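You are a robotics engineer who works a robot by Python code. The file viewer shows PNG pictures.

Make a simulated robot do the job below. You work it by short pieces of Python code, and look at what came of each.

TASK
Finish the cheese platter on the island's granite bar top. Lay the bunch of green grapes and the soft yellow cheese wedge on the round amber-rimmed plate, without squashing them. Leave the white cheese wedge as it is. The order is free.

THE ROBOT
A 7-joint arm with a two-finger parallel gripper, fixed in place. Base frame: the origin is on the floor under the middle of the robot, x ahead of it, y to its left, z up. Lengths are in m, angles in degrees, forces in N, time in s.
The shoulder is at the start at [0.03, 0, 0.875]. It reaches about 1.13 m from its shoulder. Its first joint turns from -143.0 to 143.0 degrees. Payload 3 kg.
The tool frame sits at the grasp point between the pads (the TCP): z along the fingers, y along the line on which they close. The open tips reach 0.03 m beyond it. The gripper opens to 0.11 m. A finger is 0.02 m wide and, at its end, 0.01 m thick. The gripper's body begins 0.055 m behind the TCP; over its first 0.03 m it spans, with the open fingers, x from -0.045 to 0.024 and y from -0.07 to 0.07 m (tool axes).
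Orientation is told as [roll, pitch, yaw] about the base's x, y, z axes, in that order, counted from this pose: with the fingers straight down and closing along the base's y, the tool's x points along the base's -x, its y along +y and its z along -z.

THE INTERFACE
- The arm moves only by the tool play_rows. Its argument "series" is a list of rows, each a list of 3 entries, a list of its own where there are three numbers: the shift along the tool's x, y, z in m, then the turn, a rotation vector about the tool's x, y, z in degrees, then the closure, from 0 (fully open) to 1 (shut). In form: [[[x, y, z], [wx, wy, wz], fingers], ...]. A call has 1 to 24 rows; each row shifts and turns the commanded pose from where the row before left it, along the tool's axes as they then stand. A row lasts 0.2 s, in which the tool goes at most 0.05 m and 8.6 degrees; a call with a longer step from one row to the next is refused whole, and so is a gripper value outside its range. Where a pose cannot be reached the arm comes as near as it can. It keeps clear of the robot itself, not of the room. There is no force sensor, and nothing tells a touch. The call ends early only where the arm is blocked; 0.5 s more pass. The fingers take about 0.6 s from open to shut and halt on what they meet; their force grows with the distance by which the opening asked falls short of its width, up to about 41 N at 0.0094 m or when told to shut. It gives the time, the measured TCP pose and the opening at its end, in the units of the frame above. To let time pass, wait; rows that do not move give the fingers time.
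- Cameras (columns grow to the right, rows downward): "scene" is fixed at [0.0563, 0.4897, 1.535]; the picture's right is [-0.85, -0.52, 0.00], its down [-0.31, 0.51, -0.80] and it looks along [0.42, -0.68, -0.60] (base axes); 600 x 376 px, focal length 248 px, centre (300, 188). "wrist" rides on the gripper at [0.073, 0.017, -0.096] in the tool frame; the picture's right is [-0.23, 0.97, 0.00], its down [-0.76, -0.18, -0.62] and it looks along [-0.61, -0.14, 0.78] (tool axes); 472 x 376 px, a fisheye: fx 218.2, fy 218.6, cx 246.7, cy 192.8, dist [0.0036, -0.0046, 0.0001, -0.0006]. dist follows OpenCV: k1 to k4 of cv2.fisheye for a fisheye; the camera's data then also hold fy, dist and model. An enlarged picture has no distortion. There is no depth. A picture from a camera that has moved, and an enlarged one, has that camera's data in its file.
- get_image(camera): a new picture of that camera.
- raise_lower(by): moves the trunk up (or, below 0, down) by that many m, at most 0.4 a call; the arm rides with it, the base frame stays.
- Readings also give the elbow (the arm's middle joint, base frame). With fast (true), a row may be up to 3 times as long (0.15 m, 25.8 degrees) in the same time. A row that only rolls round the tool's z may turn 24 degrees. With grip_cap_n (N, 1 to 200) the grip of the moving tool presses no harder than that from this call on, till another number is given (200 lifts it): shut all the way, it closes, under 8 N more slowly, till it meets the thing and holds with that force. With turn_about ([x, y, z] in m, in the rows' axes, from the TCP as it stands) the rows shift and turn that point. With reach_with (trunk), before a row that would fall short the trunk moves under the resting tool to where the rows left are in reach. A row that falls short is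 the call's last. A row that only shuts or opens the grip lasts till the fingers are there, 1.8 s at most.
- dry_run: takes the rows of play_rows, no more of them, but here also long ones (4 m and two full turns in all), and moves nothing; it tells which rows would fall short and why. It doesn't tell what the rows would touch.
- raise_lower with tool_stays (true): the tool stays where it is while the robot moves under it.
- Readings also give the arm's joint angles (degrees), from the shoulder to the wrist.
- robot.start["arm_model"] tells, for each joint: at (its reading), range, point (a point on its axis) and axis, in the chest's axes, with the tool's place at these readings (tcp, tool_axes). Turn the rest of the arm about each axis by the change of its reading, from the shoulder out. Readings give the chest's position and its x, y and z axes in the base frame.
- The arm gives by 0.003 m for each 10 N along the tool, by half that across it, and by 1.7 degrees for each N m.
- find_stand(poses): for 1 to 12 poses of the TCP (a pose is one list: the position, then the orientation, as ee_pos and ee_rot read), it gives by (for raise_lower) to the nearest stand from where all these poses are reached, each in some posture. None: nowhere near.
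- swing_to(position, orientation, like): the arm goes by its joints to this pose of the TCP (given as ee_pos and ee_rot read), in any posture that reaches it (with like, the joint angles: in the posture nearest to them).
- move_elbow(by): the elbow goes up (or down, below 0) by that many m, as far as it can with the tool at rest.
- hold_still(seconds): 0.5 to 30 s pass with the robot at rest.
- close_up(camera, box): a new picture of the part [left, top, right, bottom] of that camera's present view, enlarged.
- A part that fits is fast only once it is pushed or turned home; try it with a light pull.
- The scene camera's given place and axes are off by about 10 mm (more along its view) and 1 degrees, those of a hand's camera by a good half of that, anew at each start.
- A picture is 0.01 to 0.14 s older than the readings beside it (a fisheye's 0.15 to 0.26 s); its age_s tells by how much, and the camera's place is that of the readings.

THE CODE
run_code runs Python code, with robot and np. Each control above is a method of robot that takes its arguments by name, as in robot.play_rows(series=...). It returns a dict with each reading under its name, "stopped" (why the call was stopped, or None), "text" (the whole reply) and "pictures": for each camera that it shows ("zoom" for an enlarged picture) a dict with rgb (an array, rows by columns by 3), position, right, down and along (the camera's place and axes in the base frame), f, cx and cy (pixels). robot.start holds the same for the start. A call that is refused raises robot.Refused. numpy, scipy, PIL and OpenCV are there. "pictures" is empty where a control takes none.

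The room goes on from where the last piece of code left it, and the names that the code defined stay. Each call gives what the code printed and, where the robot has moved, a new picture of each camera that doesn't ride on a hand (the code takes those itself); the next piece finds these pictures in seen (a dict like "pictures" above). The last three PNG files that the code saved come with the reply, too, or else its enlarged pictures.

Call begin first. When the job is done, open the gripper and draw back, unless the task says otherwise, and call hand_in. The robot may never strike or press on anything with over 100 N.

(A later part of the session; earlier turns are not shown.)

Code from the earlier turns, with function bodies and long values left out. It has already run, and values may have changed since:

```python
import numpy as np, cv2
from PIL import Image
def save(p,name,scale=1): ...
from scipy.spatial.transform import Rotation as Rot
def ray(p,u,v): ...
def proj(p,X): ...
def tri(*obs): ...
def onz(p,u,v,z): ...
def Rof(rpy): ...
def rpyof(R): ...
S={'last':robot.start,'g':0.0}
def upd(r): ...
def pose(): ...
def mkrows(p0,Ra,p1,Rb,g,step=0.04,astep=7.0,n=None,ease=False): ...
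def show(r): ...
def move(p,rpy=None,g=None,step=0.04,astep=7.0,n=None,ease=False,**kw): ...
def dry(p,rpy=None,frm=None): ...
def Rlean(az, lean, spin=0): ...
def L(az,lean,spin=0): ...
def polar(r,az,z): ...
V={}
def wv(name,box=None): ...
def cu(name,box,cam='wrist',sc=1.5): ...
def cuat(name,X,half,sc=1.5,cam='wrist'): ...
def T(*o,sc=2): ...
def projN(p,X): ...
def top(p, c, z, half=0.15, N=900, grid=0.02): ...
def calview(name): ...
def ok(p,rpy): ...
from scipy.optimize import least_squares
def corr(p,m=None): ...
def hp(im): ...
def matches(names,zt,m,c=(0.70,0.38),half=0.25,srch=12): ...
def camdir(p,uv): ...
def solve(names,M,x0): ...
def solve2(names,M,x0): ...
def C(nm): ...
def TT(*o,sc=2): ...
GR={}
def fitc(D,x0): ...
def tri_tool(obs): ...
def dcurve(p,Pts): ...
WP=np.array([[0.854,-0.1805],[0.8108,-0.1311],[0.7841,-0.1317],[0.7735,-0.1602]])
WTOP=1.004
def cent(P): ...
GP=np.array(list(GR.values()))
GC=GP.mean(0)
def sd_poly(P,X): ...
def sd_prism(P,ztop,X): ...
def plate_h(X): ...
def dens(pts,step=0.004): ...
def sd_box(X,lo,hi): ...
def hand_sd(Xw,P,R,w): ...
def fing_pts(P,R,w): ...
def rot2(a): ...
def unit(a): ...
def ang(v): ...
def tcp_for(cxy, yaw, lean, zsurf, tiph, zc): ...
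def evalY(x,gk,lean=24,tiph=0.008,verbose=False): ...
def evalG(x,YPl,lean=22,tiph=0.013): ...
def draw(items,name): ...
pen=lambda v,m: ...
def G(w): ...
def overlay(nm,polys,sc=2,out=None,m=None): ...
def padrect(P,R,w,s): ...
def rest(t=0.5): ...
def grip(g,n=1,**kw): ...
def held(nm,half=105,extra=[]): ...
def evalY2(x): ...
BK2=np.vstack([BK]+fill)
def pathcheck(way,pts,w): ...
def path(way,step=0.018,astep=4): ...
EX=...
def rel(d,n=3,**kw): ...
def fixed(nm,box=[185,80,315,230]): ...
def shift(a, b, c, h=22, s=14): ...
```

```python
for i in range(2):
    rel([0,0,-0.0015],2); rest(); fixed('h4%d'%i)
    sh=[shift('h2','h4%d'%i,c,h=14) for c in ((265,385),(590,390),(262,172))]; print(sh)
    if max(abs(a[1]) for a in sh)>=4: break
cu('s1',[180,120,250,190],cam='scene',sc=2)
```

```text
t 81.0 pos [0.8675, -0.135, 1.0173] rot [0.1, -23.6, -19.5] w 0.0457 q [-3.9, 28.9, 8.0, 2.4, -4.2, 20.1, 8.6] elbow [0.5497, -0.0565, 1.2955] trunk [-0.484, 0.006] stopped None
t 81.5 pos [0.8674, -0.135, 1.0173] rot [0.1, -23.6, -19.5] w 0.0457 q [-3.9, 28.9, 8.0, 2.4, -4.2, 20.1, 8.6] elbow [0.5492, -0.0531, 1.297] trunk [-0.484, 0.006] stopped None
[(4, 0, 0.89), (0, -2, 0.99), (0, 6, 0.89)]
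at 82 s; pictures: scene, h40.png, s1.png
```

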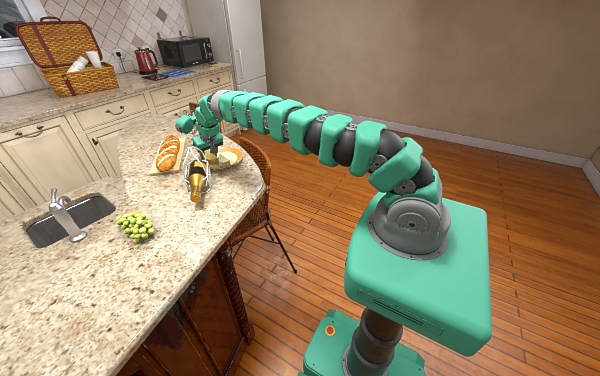

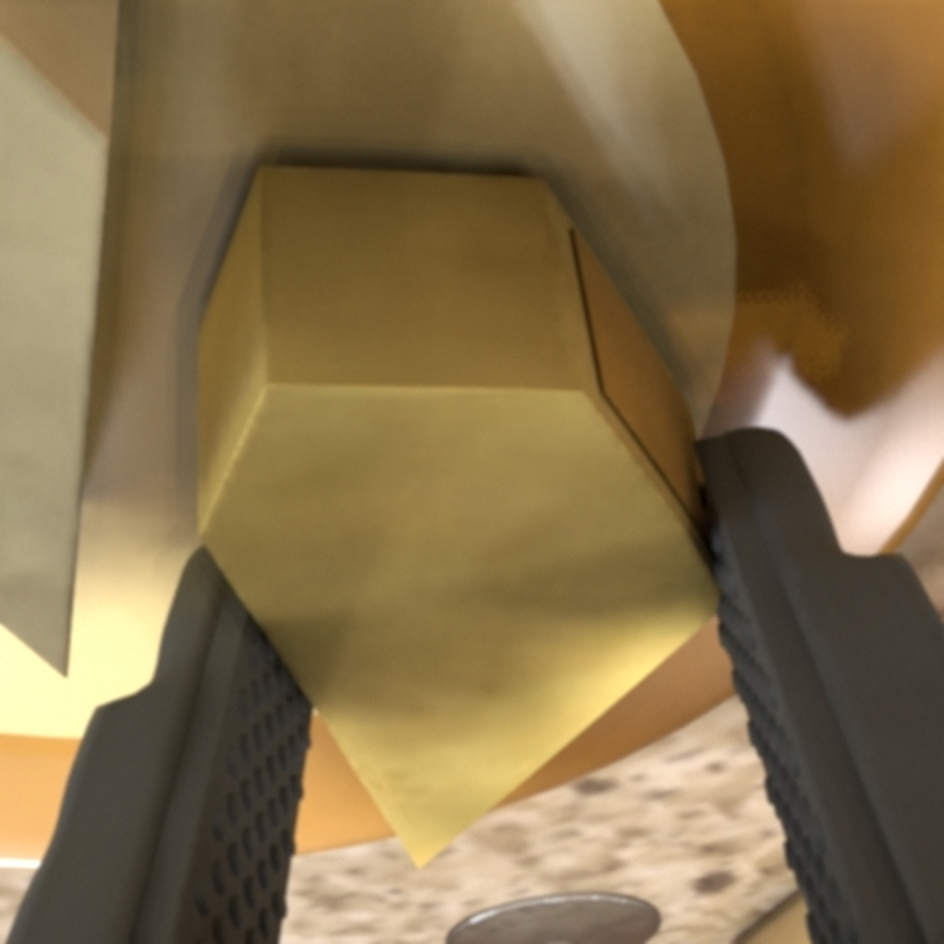

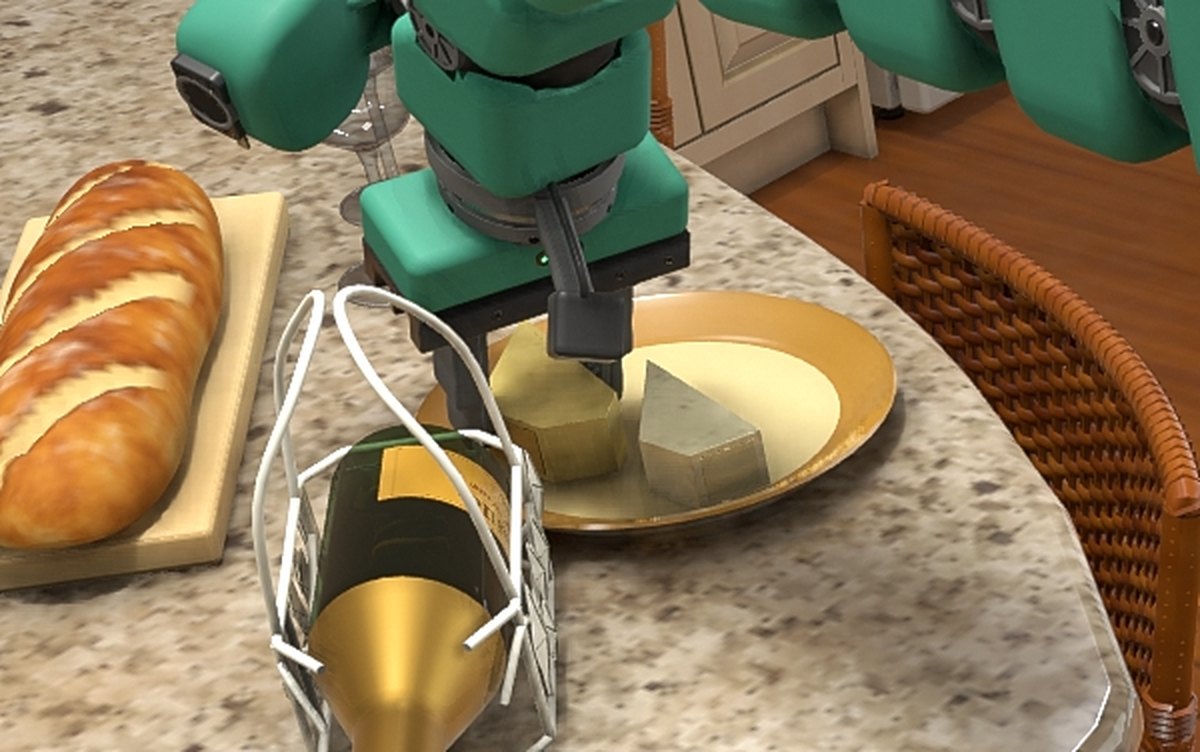

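```python
rel([0,0,-0.0015],2); rest(); fixed('h5')
print([shift('h40','h5',c,h=14) for c in ((265,385),(590,390),(262,172))])
```

```text
t 82.3 pos [0.8672, -0.1345, 1.0149] rot [0.1, -23.6, -19.5] w 0.0457 q [-3.9, 29.0, 8.0, 2.2, -4.1, 20.1, 8.6] elbow [0.5481, -0.0541, 1.295] trunk [-0.484, 0.006] stopped None
t 82.8 pos [0.8671, -0.1345, 1.015] rot [0.1, -23.7, -19.5] w 0.0457 q [-3.9, 29.0, 8.0, 2.2, -4.1, 20.1, 8.6] elbow [0.5481, -0.0541, 1.295] trunk [-0.484, 0.006] stopped None
[(0, -2, 0.98), (-2, -2, 0.99), (0, 6, 0.96)]
at 83 s; pictures: scene, h5.png
```

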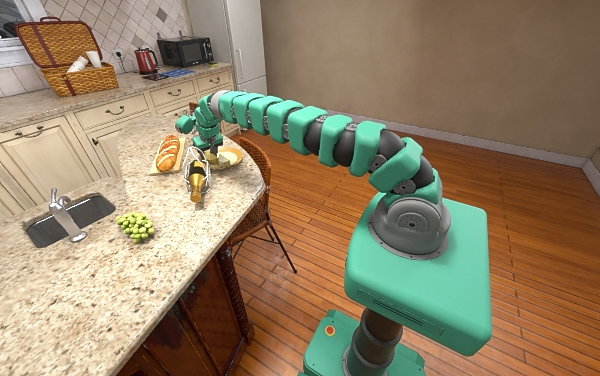

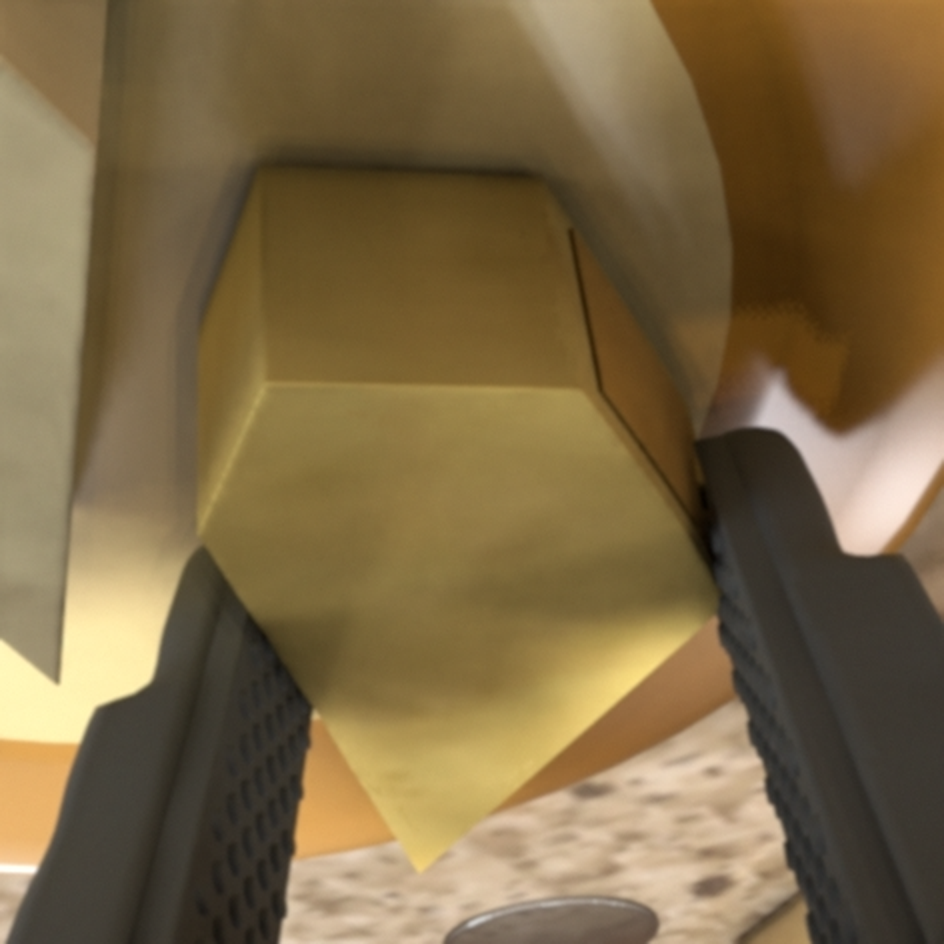

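```python
P_,R_=pose(); print(sd_prism(WP,WTOP,fing_pts(P_,R_,0.054)).min())
grip(G(0.054)); rest(); fixed('h6')
rel([0.002,0,0.036],9); rest(); fixed('h7',[130,10,340,230])
cu('s1',[180,120,250,190],cam='scene',sc=2)
```

```text
0.0018078887662602652
t 83.4 pos [0.8667, -0.1341, 1.0147] rot [0.1, -23.6, -19.5] w 0.0539 q [-3.9, 29.0, 8.0, 2.3, -4.2, 20.1, 8.7] elbow [0.5481, -0.0541, 1.295] trunk [-0.484, 0.006] stopped None
t 83.9 pos [0.8667, -0.1341, 1.0147] rot [0.1, -23.6, -19.5] w 0.0539 q [-3.9, 29.0, 8.0, 2.3, -4.2, 20.1, 8.7] elbow [0.5481, -0.0541, 1.295] trunk [-0.484, 0.006] stopped None
t 86.2 pos [0.868, -0.134, 1.052] rot [0.1, -23.6, -19.5] w 0.0539 q [-3.8, 28.2, 7.8, 1.8, -4.7, 21.5, 8.6] elbow [0.5503, -0.0535, 1.3205] trunk [-0.484, 0.006] stopped None
t 86.7 pos [0.868, -0.134, 1.0518] rot [0.1, -23.6, -19.5] w 0.0539 q [-3.8, 28.2, 7.8, 1.8, -4.7, 21.5, 8.6] elbow [0.5479, -0.052, 1.3176] trunk [-0.484, 0.006] stopped None
at 87 s; pictures: scene, h6.png, h7.png, s1.png
```

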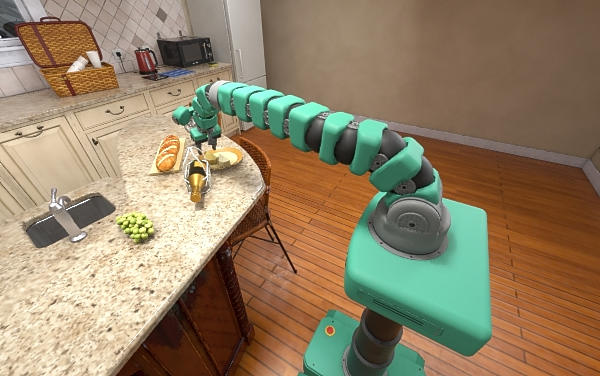

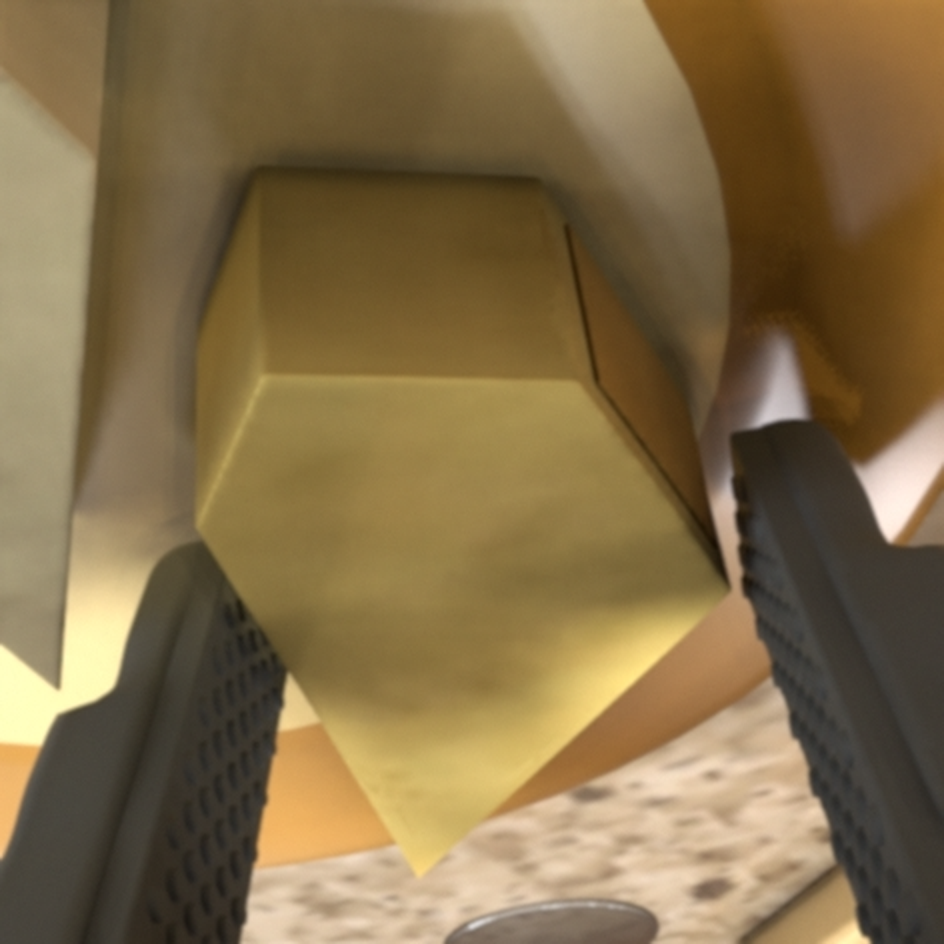

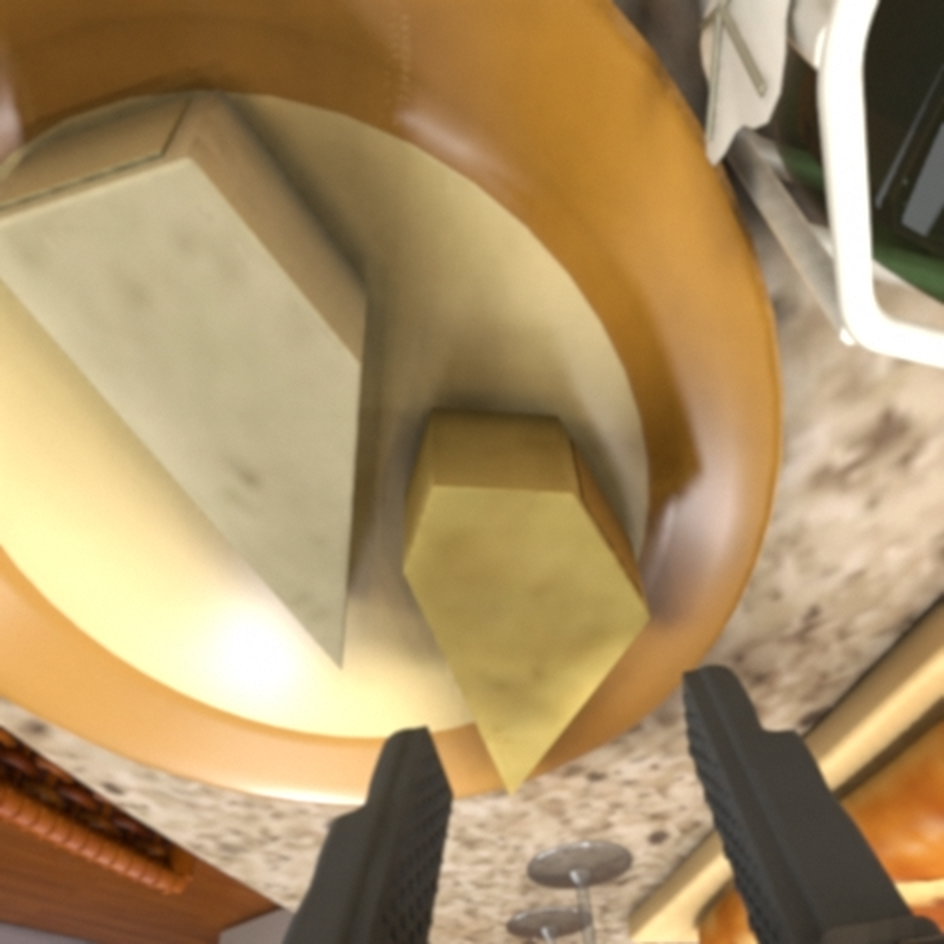

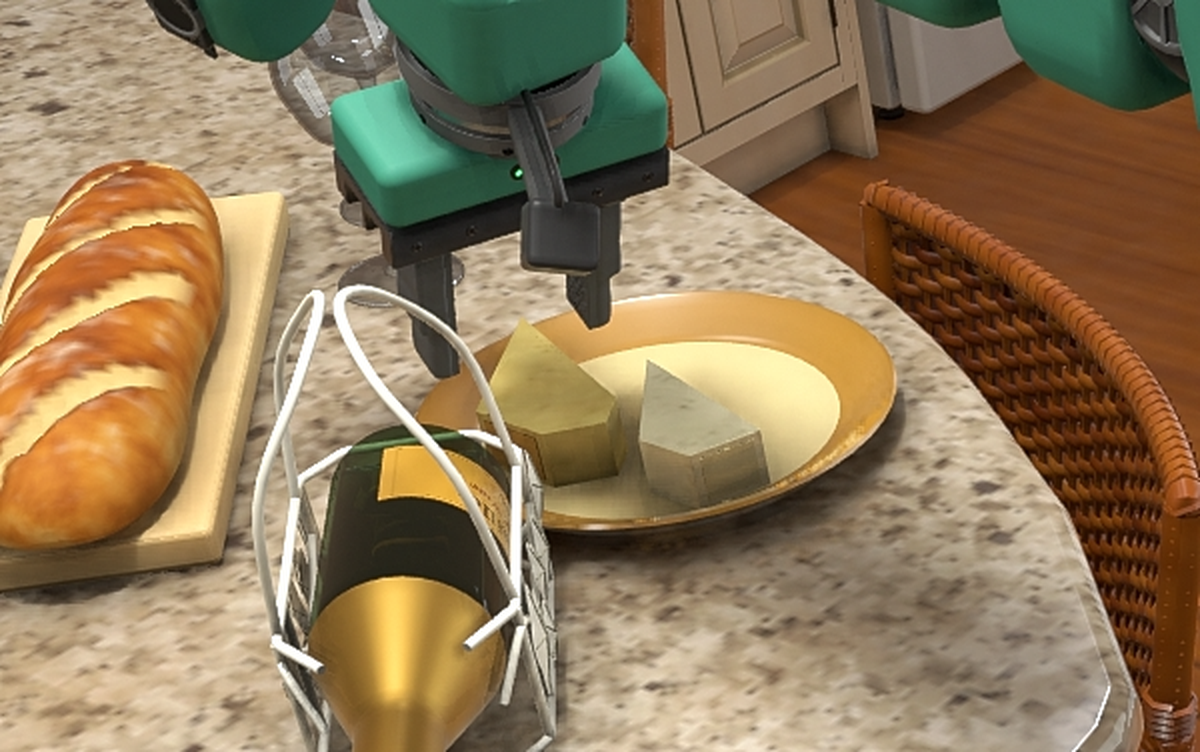

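```python
ZP=0.9755
path([([0.858,-0.165,1.075],L(-19.5,24.1)),([0.835,-0.205,1.11],L(-19.5,24.1)),(polar(0.77,-16,1.21),L(-16,24.1))],step=0.02); rest()
cuat('p3',[0.845,-0.173,0.98],80,sc=2)
im,f=top(C('p3'),[0.84,-0.16],1.001,0.14); Image.fromarray(im).save('top.png')
S['g']=G(0.10)
path([(polar(0.75,-5,1.24),L(-5,24.1)),(polar(0.75,10,1.24),L(5,22)),(polar(0.76,20.5,1.17),L(0,21))],step=0.035,astep=6); rest()
LEANG=21
tpG,RG=tcp_for(np.array([0.755,0.276]),0,LEANG,0.970,0.013,0.023); print(tpG)
print('to basket/bottle ok?',hand_sd(BK2,tpG,RG,0.1).round(3))
print(ok(tpG,L(0,LEANG)))
```

```text
t 89.4 pos [0.7699, -0.2119, 1.2119] rot [0.4, -24.5, -16.6] w 0.0539 q [1.4, 17.6, 10.4, 10.7, -12.0, 19.3, -0.3] elbow [0.4519, -0.1196, 1.4923] trunk [-0.484, 0.006] stopped None
t 89.9 pos [0.77, -0.2124, 1.2114] rot [0.4, -24.4, -16.7] w 0.0539 q [1.4, 17.7, 10.5, 10.7, -12.0, 19.4, -0.4] elbow [0.4525, -0.1212, 1.4932] trunk [-0.484, 0.006] stopped None
t 93.5 pos [0.7403, 0.2657, 1.1684] rot [-0.3, -21.2, 0.4] w 0.1003 q [-15.8, 18.7, -5.8, 11.4, -3.5, 19.6, 27.5] elbow [0.4485, 0.1793, 1.4729] trunk [-0.484, 0.006] stopped None
t 94.0 pos [0.7402, 0.2658, 1.1679] rot [-0.3, -21.1, 0.5] w 0.1003 q [-15.8, 18.7, -5.8, 11.5, -3.4, 19.5, 27.4] elbow [0.4485, 0.1793, 1.4729] trunk [-0.484, 0.006] stopped None
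[0.74671196 0.276      1.01459109]
to basket/bottle ok? [0.17  0.183 0.201 0.241 0.287 0.29  0.174]
True
at 94 s; pictures: scene, p3.png, top.png
```

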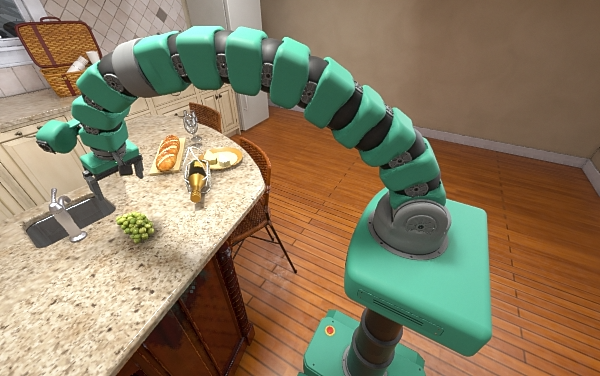

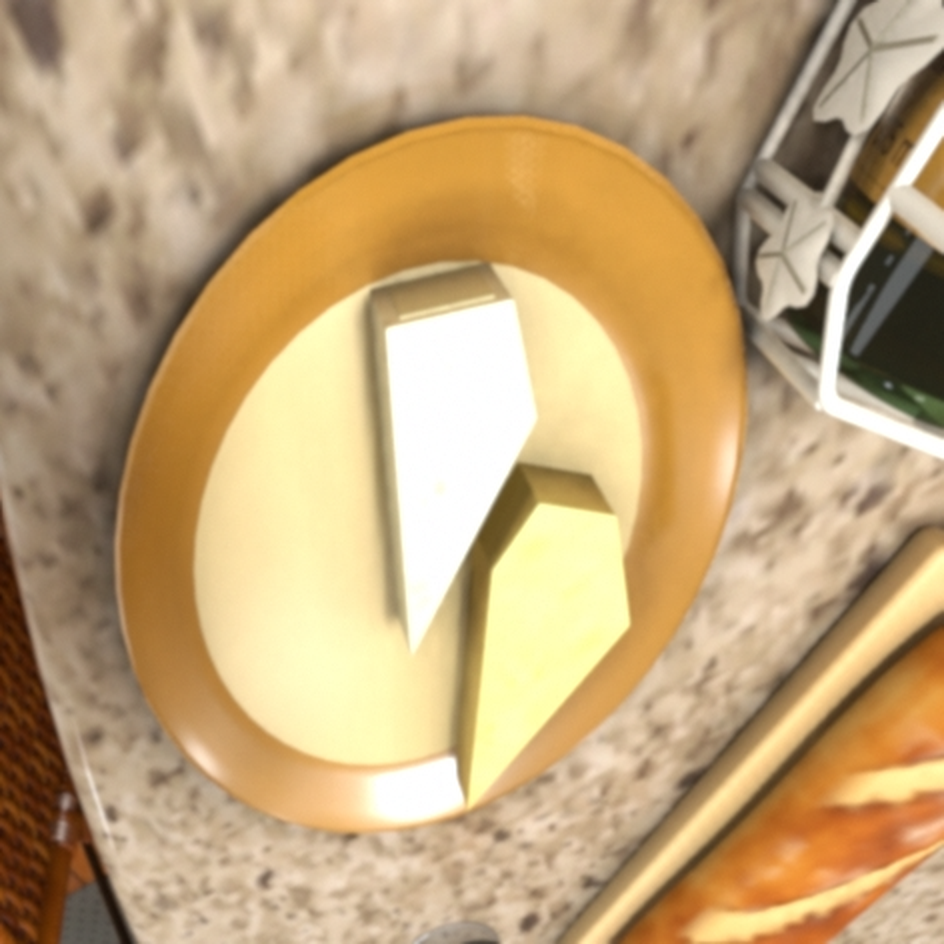

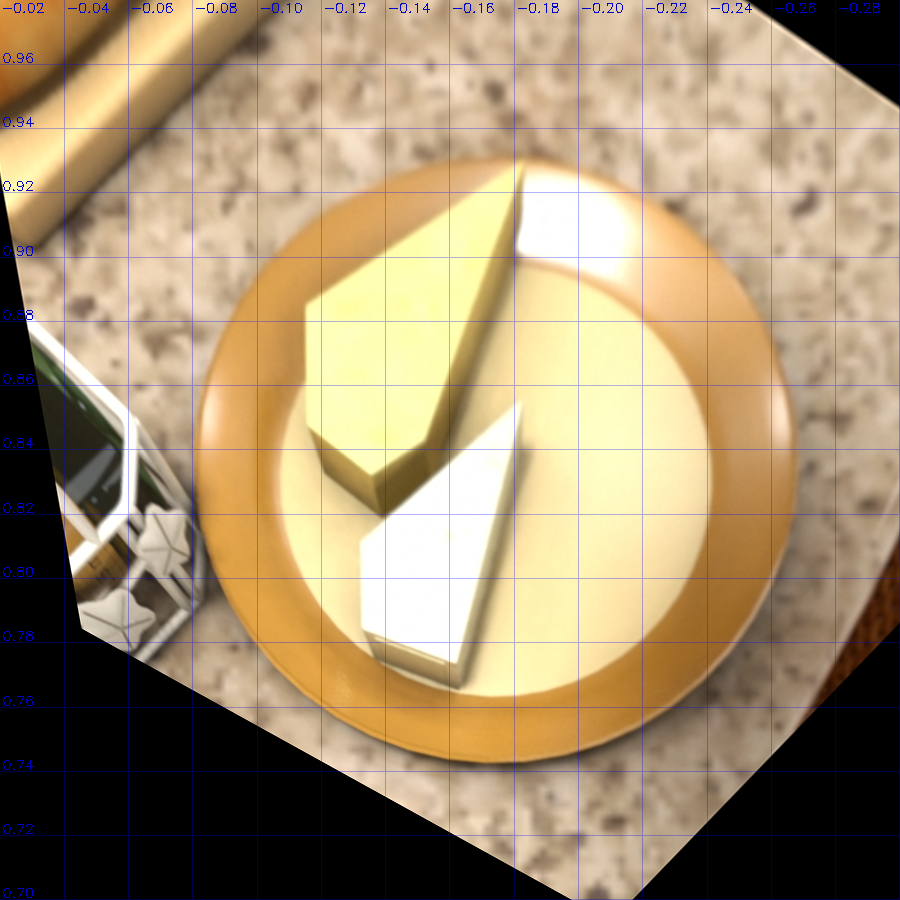

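```python
move(tpG+[-0.01,0,0.06],L(0,LEANG),g=G(0.105),step=0.02); rest()
def gover(nm,X,extra=[],half=125,at=None):
    cuat(nm,X.mean(0) if at is None else at,half,sc=2)
    im=np.array(Image.open(nm+'.png'))
    for p in X:
        uv=(proj(C(nm),p)+.5)*2-.5; cv2.circle(im,(int(uv[0]),int(uv[1])),3,(255,0,0),-1)
    Image.fromarray(im).save(nm+'.png'); overlay(nm,extra)
gover('q1',GP,[(padrect(tpG,RG,0.105,s),(0,0,255),True) for s in (-1,1)])
move(tpG,L(0,LEANG),step=0.008); rest()
gover('q2',GP,[(padrect(tpG,RG,0.105,s),(0,0,255),True) for s in (-1,1)],half=140)
cu('s1',[85,165,185,265],cam='scene',sc=2)
```

```text
t 95.8 pos [0.7368, 0.2767, 1.0735] rot [0.0, -20.6, -0.2] w 0.1052 q [-15.4, 20.7, -7.0, 12.8, -4.5, 16.0, 31.5] elbow [0.462, 0.1937, 1.4135] trunk [-0.484, 0.006] stopped None
t 96.3 pos [0.7367, 0.2767, 1.0734] rot [0.0, -20.6, -0.2] w 0.1052 q [-15.4, 20.7, -7.0, 12.8, -4.5, 16.0, 31.5] elbow [0.462, 0.1937, 1.4135] trunk [-0.484, 0.006] stopped None
t 98.9 pos [0.7471, 0.2755, 1.013] rot [-0.3, -21.0, 0.0] w 0.1052 q [-14.2, 22.9, -7.6, 12.1, -7.2, 14.6, 33.8] elbow [0.4799, 0.1944, 1.367] trunk [-0.484, 0.006] stopped None
t 99.4 pos [0.747, 0.2757, 1.0133] rot [-0.3, -21.1, -0.2] w 0.1052 q [-14.2, 22.9, -7.6, 12.1, -7.2, 14.6, 33.9] elbow [0.4804, 0.1942, 1.3658] trunk [-0.484, 0.006] stopped None
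at 99 s; pictures: scene, q1.png, q2.png, s1.png
```

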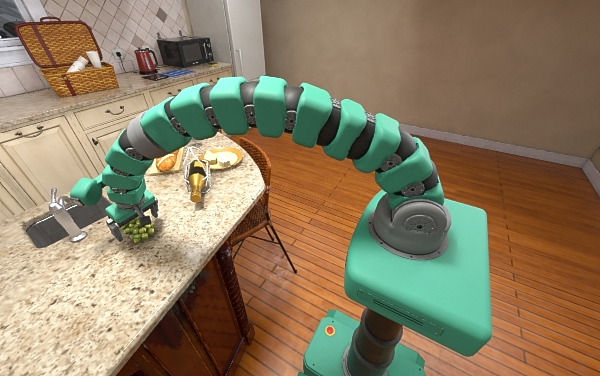

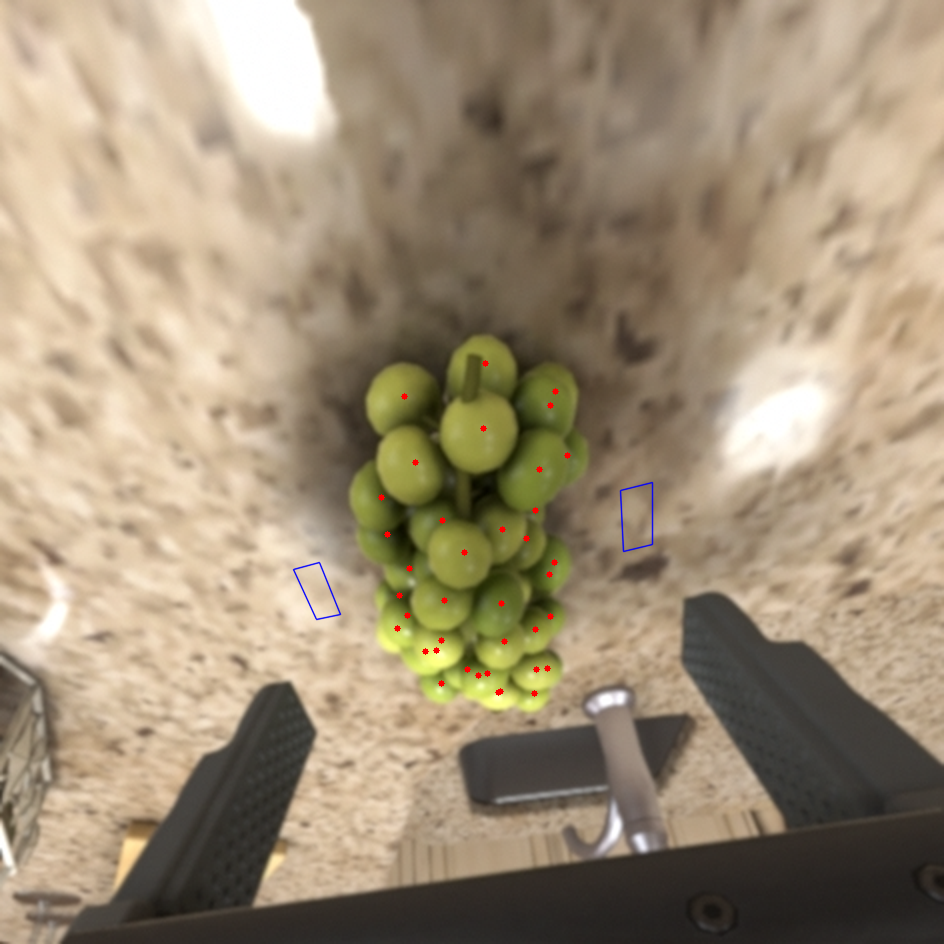

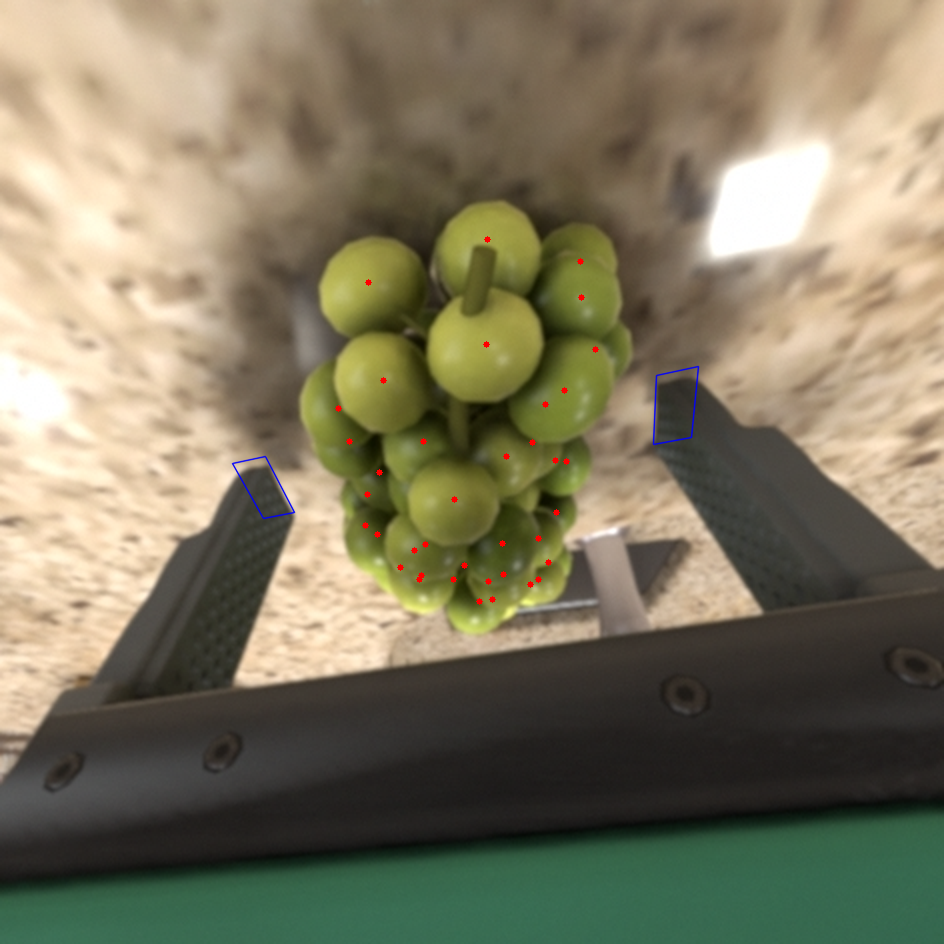

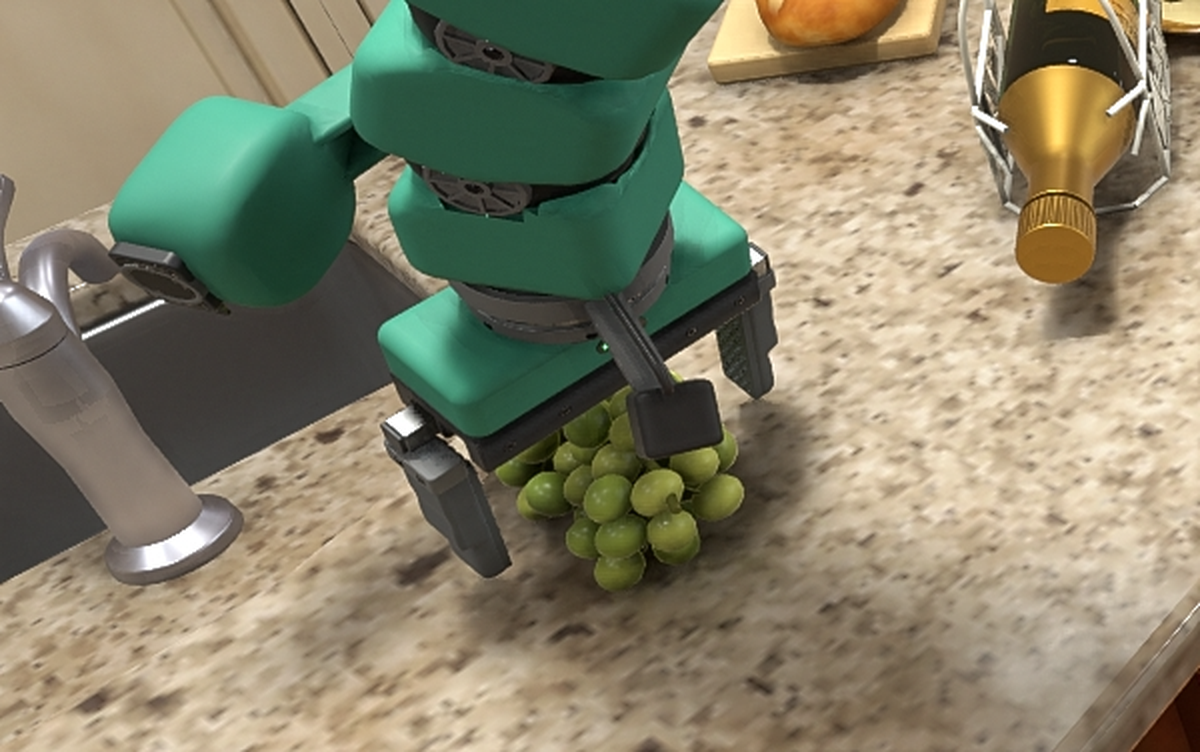

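```python
grip(G(0.092),grip_cap_n=3)
grip(1.0,grip_cap_n=3); rest(0.5)
grip(1.0,2,grip_cap_n=4); rest(0.5)
gover('q3',GP,half=140)
fixed('gh0',[150,10,340,230])
```

```text
t 100.8 pos [0.7468, 0.2767, 1.0132] rot [0.1, -21.4, -0.2] w 0.0924 q [-14.3, 22.8, -7.6, 12.4, -7.1, 14.3, 34.0] elbow [0.4787, 0.1957, 1.3721] trunk [-0.484, 0.006] stopped None
t 102.8 pos [0.7472, 0.2763, 1.0132] rot [0.0, -21.0, -0.2] w 0.0687 q [-14.3, 22.9, -7.5, 12.1, -6.8, 14.6, 33.5] elbow [0.478, 0.1955, 1.3707] trunk [-0.484, 0.006] stopped None
t 103.3 pos [0.7473, 0.2763, 1.0132] rot [-0.1, -21.0, -0.2] w 0.0682 q [-14.3, 22.9, -7.5, 12.1, -6.9, 14.6, 33.6] elbow [0.4813, 0.1943, 1.3702] trunk [-0.484, 0.006] stopped None
t 103.8 pos [0.7476, 0.2752, 1.013] rot [-0.1, -21.0, -0.2] w 0.0682 q [-14.3, 22.9, -7.5, 12.1, -6.9, 14.6, 33.6] elbow [0.4813, 0.1943, 1.3702] trunk [-0.484, 0.006] stopped None
t 104.3 pos [0.7476, 0.2752, 1.013] rot [-0.1, -21.0, -0.2] w 0.0682 q [-14.3, 22.9, -7.5, 12.1, -6.9, 14.6, 33.6] elbow [0.4813, 0.1943, 1.3702] trunk [-0.484, 0.006] stopped None
at 104 s; pictures: scene, q3.png, gh0.png
```

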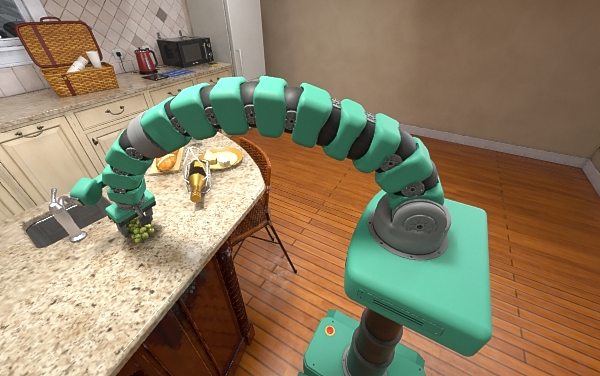

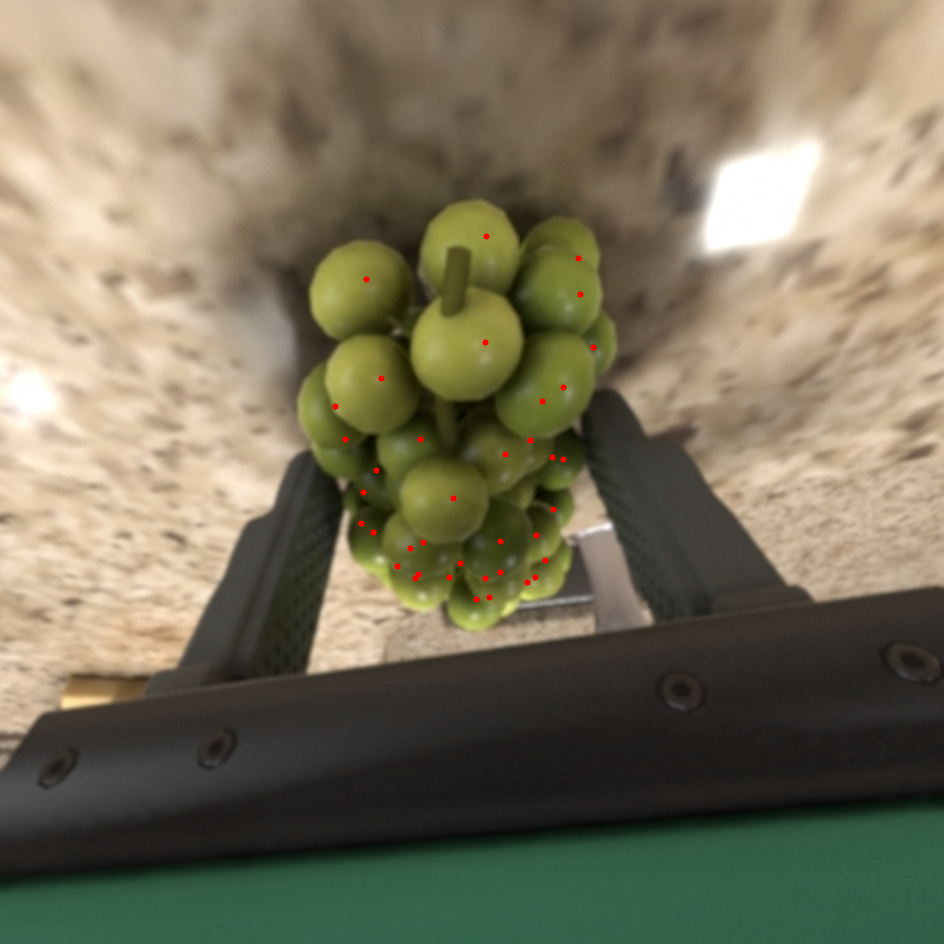

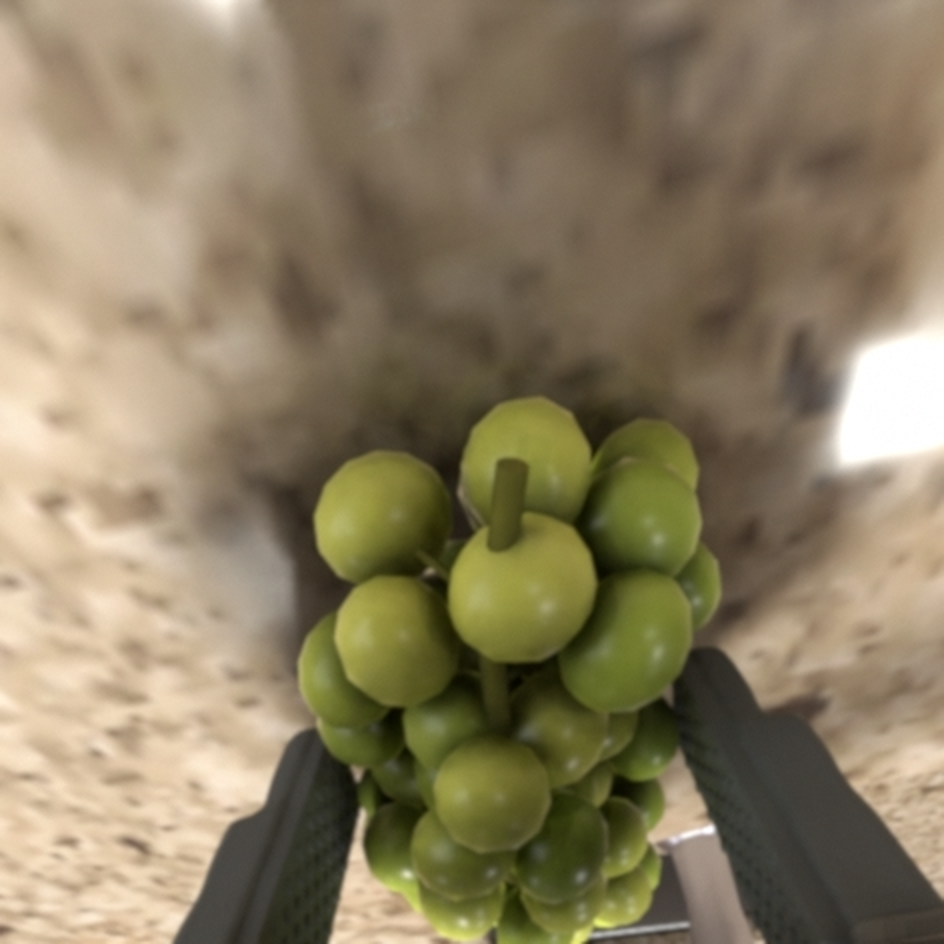

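```python
PgG=np.array([0.7473,0.276,1.0131]); RgG=Rof([-0.1,-21.0,-0.2])
rel([0,0,0.015],8); rest(1.0)
fixed('gh1',[150,10,340,230])
print([shift('gh0','gh1',c,h=20,s=25) for c in ((520,585),(385,515),(490,795),(630,640))])
cu('s1',[85,165,185,265],cam='scene',sc=2)
```

```text
t 106.4 pos [0.7469, 0.2762, 1.0303] rot [0.2, -21.4, 0.1] w 0.0575 q [-14.4, 22.3, -7.4, 12.3, -6.2, 14.7, 32.7] elbow [0.4756, 0.1942, 1.3843] trunk [-0.484, 0.006] stopped None
t 107.4 pos [0.7468, 0.2762, 1.0303] rot [0.1, -21.4, 0.1] w 0.0569 q [-14.4, 22.3, -7.5, 12.4, -6.2, 14.7, 32.7] elbow [0.4756, 0.1942, 1.3843] trunk [-0.484, 0.006] stopped None
[(-48, -48, 0.93), (-26, -16, 0.99), (2, -50, 0.75), (-50, -50, 0.82)]
at 107 s; pictures: scene, gh1.png, s1.png
```

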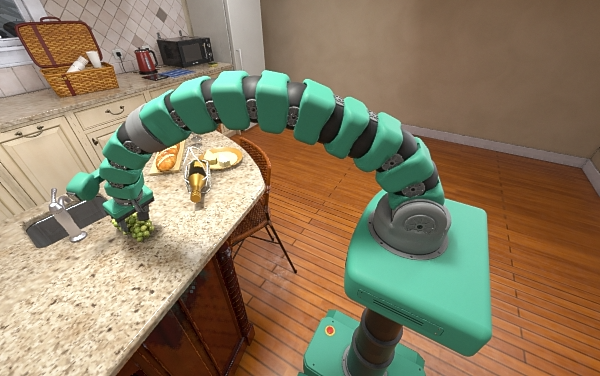

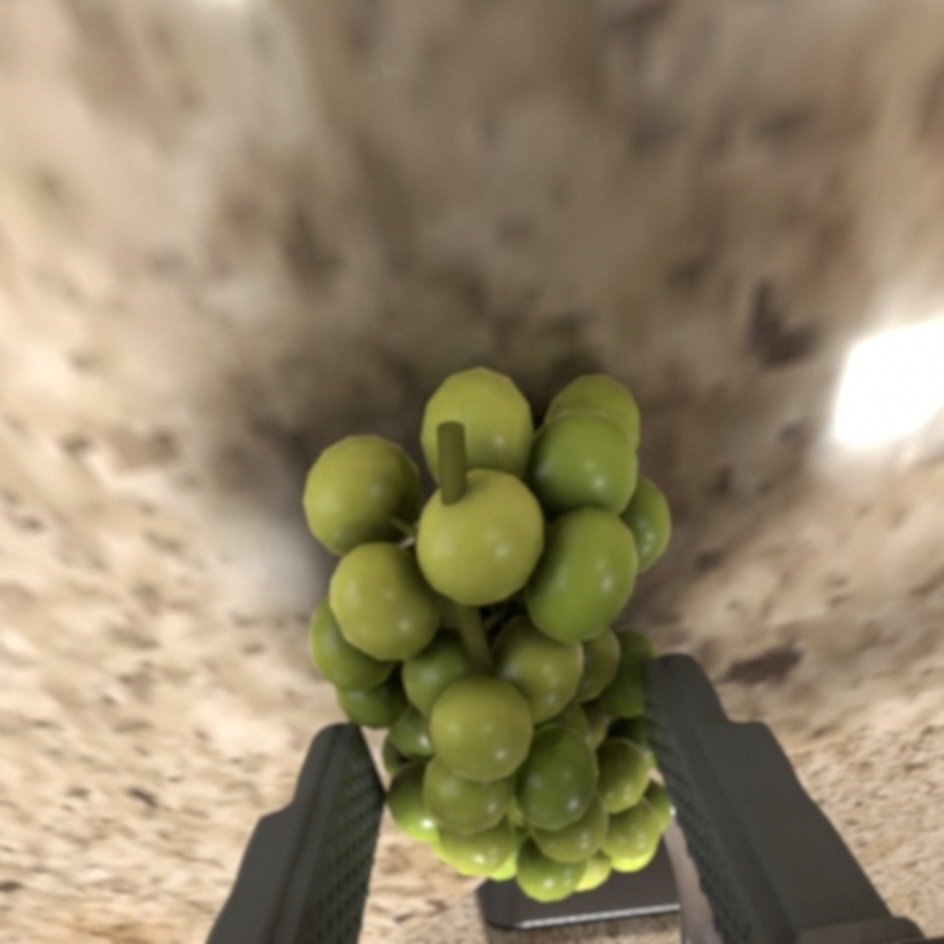

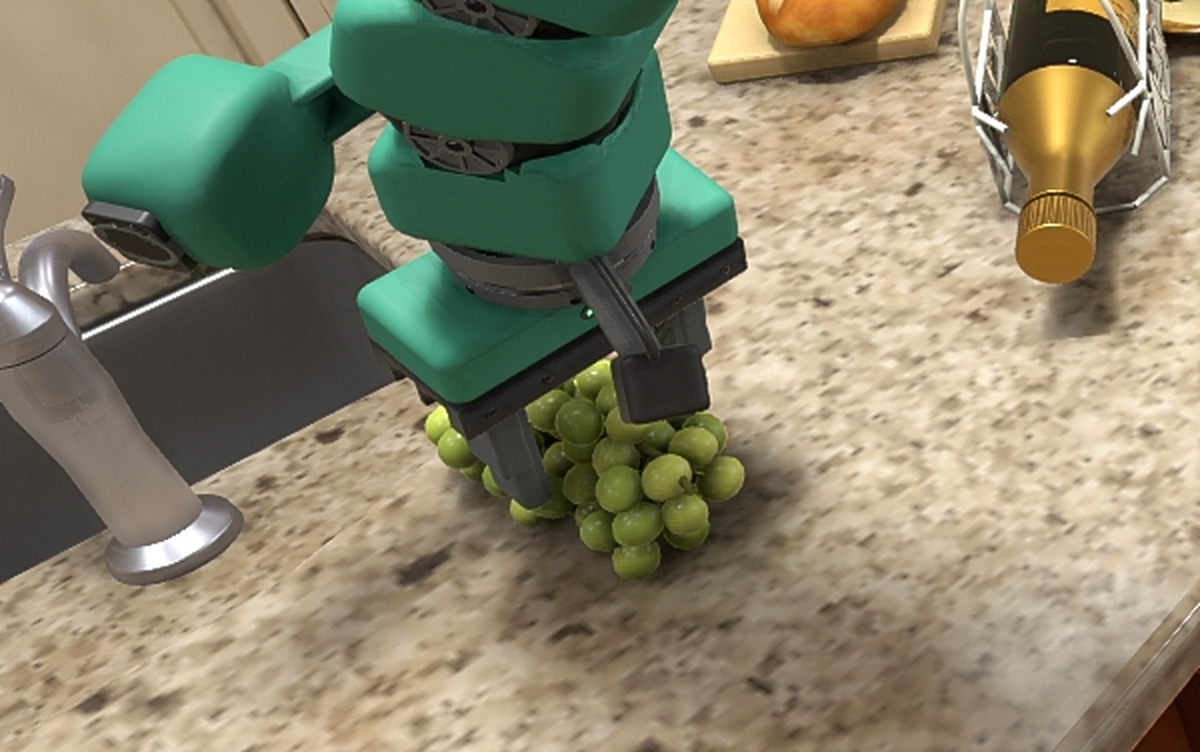

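```python
def fitbunch(obs,x0=None,planar=False):
    def tf(x,X): 
        return (X-GC)@Rot.from_rotvec(x[3:]).as_matrix().T+GC+x[:3]
    def res(x):
        e=[]
        for nm,D in obs.items():
            c=C(nm)
            for k,uv in D.items(): e+=list((proj(c,tf(x,GR[k]))+.5)*2-.5-np.array(uv))
        if planar: e+=[x[2]*2e4,x[3]*500,x[4]*500]
        return e
    s=least_squares(res,np.zeros(6) if x0 is None else x0,x_scale=0.01)
    print('t',s.x[:3].round(4),'rot',np.degrees(s.x[3:]).round(1),'rms',np.std(s.fun).round(1))
    return s.x,tf(s.x,GP)
o0=dict(A=(384,516),B=(526,462),C=(396,640),D=(522,587),G=(641,520),H=(626,640),K=(491,794),E=(350,668),O=(561,845),N=(463,850),l1=(645,470))
o1=dict(A=(362,494),B=(478,425),C=(385,601),D=(481,536),G=(583,464),H=(581,573),K=(481,728),O=(556,775),N=(468,790),l1=(592,422),L=(537,668),J=(447,675),E=(358,640),I=(632,524),X=(549,868))
x0_,X0=fitbunch({'gh0':o0}); x1_,X1=fitbunch({'gh1':o1})
P1,R1=pose()
names=list(GR)
for X,P_,R_,w in ((X0,PgG,RgG,0.0682),(X1,P1,R1,0.0569)):
    Xt=(X-P_)@R_; print('w/2',w/2)
    for k,p in zip(names,Xt):
        if abs(p[0])<0.03 and abs(p[1])>0.014: print(' ',k,(p*1000).round(1))
grip(G(0.105),grip_cap_n=4); rest()
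move([0.737,0.277,1.08],L(0,21),step=0.015); rest()
cuat('q4',GC,95,sc=2)
```

```text
t [ 0.0033 -0.     -0.003 ] rot [ 0.2 -0.7  3.2] rms 4.2
t [ 0.0062  0.0004 -0.0002] rot [-2.7 -1.9 10.1] rms 4.8
w/2 0.0341
  E [ 27.2 -20.8   6.6]
  F [ 14.7 -23.4  15.7]
  H [28.9 21.9 -5.9]
  I [27.1 32.2 13. ]
  M [  1.  -20.1  21.9]
  P [ 4.7 19.  18.3]
  Q [-7.1 28.4 25.4]
  R [-10.8 -23.1  11.6]
  S [-10.8 -27.4  30.5]
  U [-25.6 -32.3  35.2]
  V [-26.7 -20.5  14.9]
  Y [-29.2  19.4  21.6]
  i [-18.4  29.   43.7]
  l2 [10.9 23.5 24.7]
w/2 0.02845
  E [ 26.2 -24.9  21.6]
  F [ 13.4 -26.   30.5]
  M [  0.2 -21.1  36.5]
  P [ 8.8 17.4 33.3]
  Q [-1.8 28.  40.4]
  R [-11.8 -22.4  26. ]
  S [-12.6 -26.9  44.8]
  U [-28.  -29.9  49.3]
  V [-27.3 -17.9  29. ]
  Y [-24.9  22.   36.2]
  i [-13.2  29.9  58.5]
  j [-27.1  29.9  50.4]
  l2 [15.4 20.9 39.9]
t 108.1 pos [0.748, 0.276, 1.0284] rot [0.0, -21.1, 0.2] w 0.1056 q [-14.4, 22.5, -7.4, 12.1, -6.2, 15.1, 32.5] elbow [0.478, 0.1954, 1.3809] trunk [-0.484, 0.006] stopped None
t 108.6 pos [0.7483, 0.2761, 1.0285] rot [0.0, -21.1, 0.2] w 0.1056 q [-14.4, 22.5, -7.4, 12.1, -6.2, 15.0, 32.5] elbow [0.478, 0.1954, 1.3809] trunk [-0.484, 0.006] stopped None
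t 110.0 pos [0.7351, 0.2769, 1.0802] rot [0.1, -21.2, -0.4] w 0.1056 q [-15.2, 20.4, -7.3, 13.0, -4.3, 15.9, 31.9] elbow [0.4601, 0.1954, 1.4231] trunk [-0.484, 0.006] stopped None
t 110.5 pos [0.7354, 0.2767, 1.0804] rot [0.1, -21.2, -0.4] w 0.1056 q [-15.2, 20.4, -7.3, 12.9, -4.4, 15.9, 31.9] elbow [0.4577, 0.1932, 1.4216] trunk [-0.484, 0.006] stopped None
at 110 s; pictures: scene, q4.png
```

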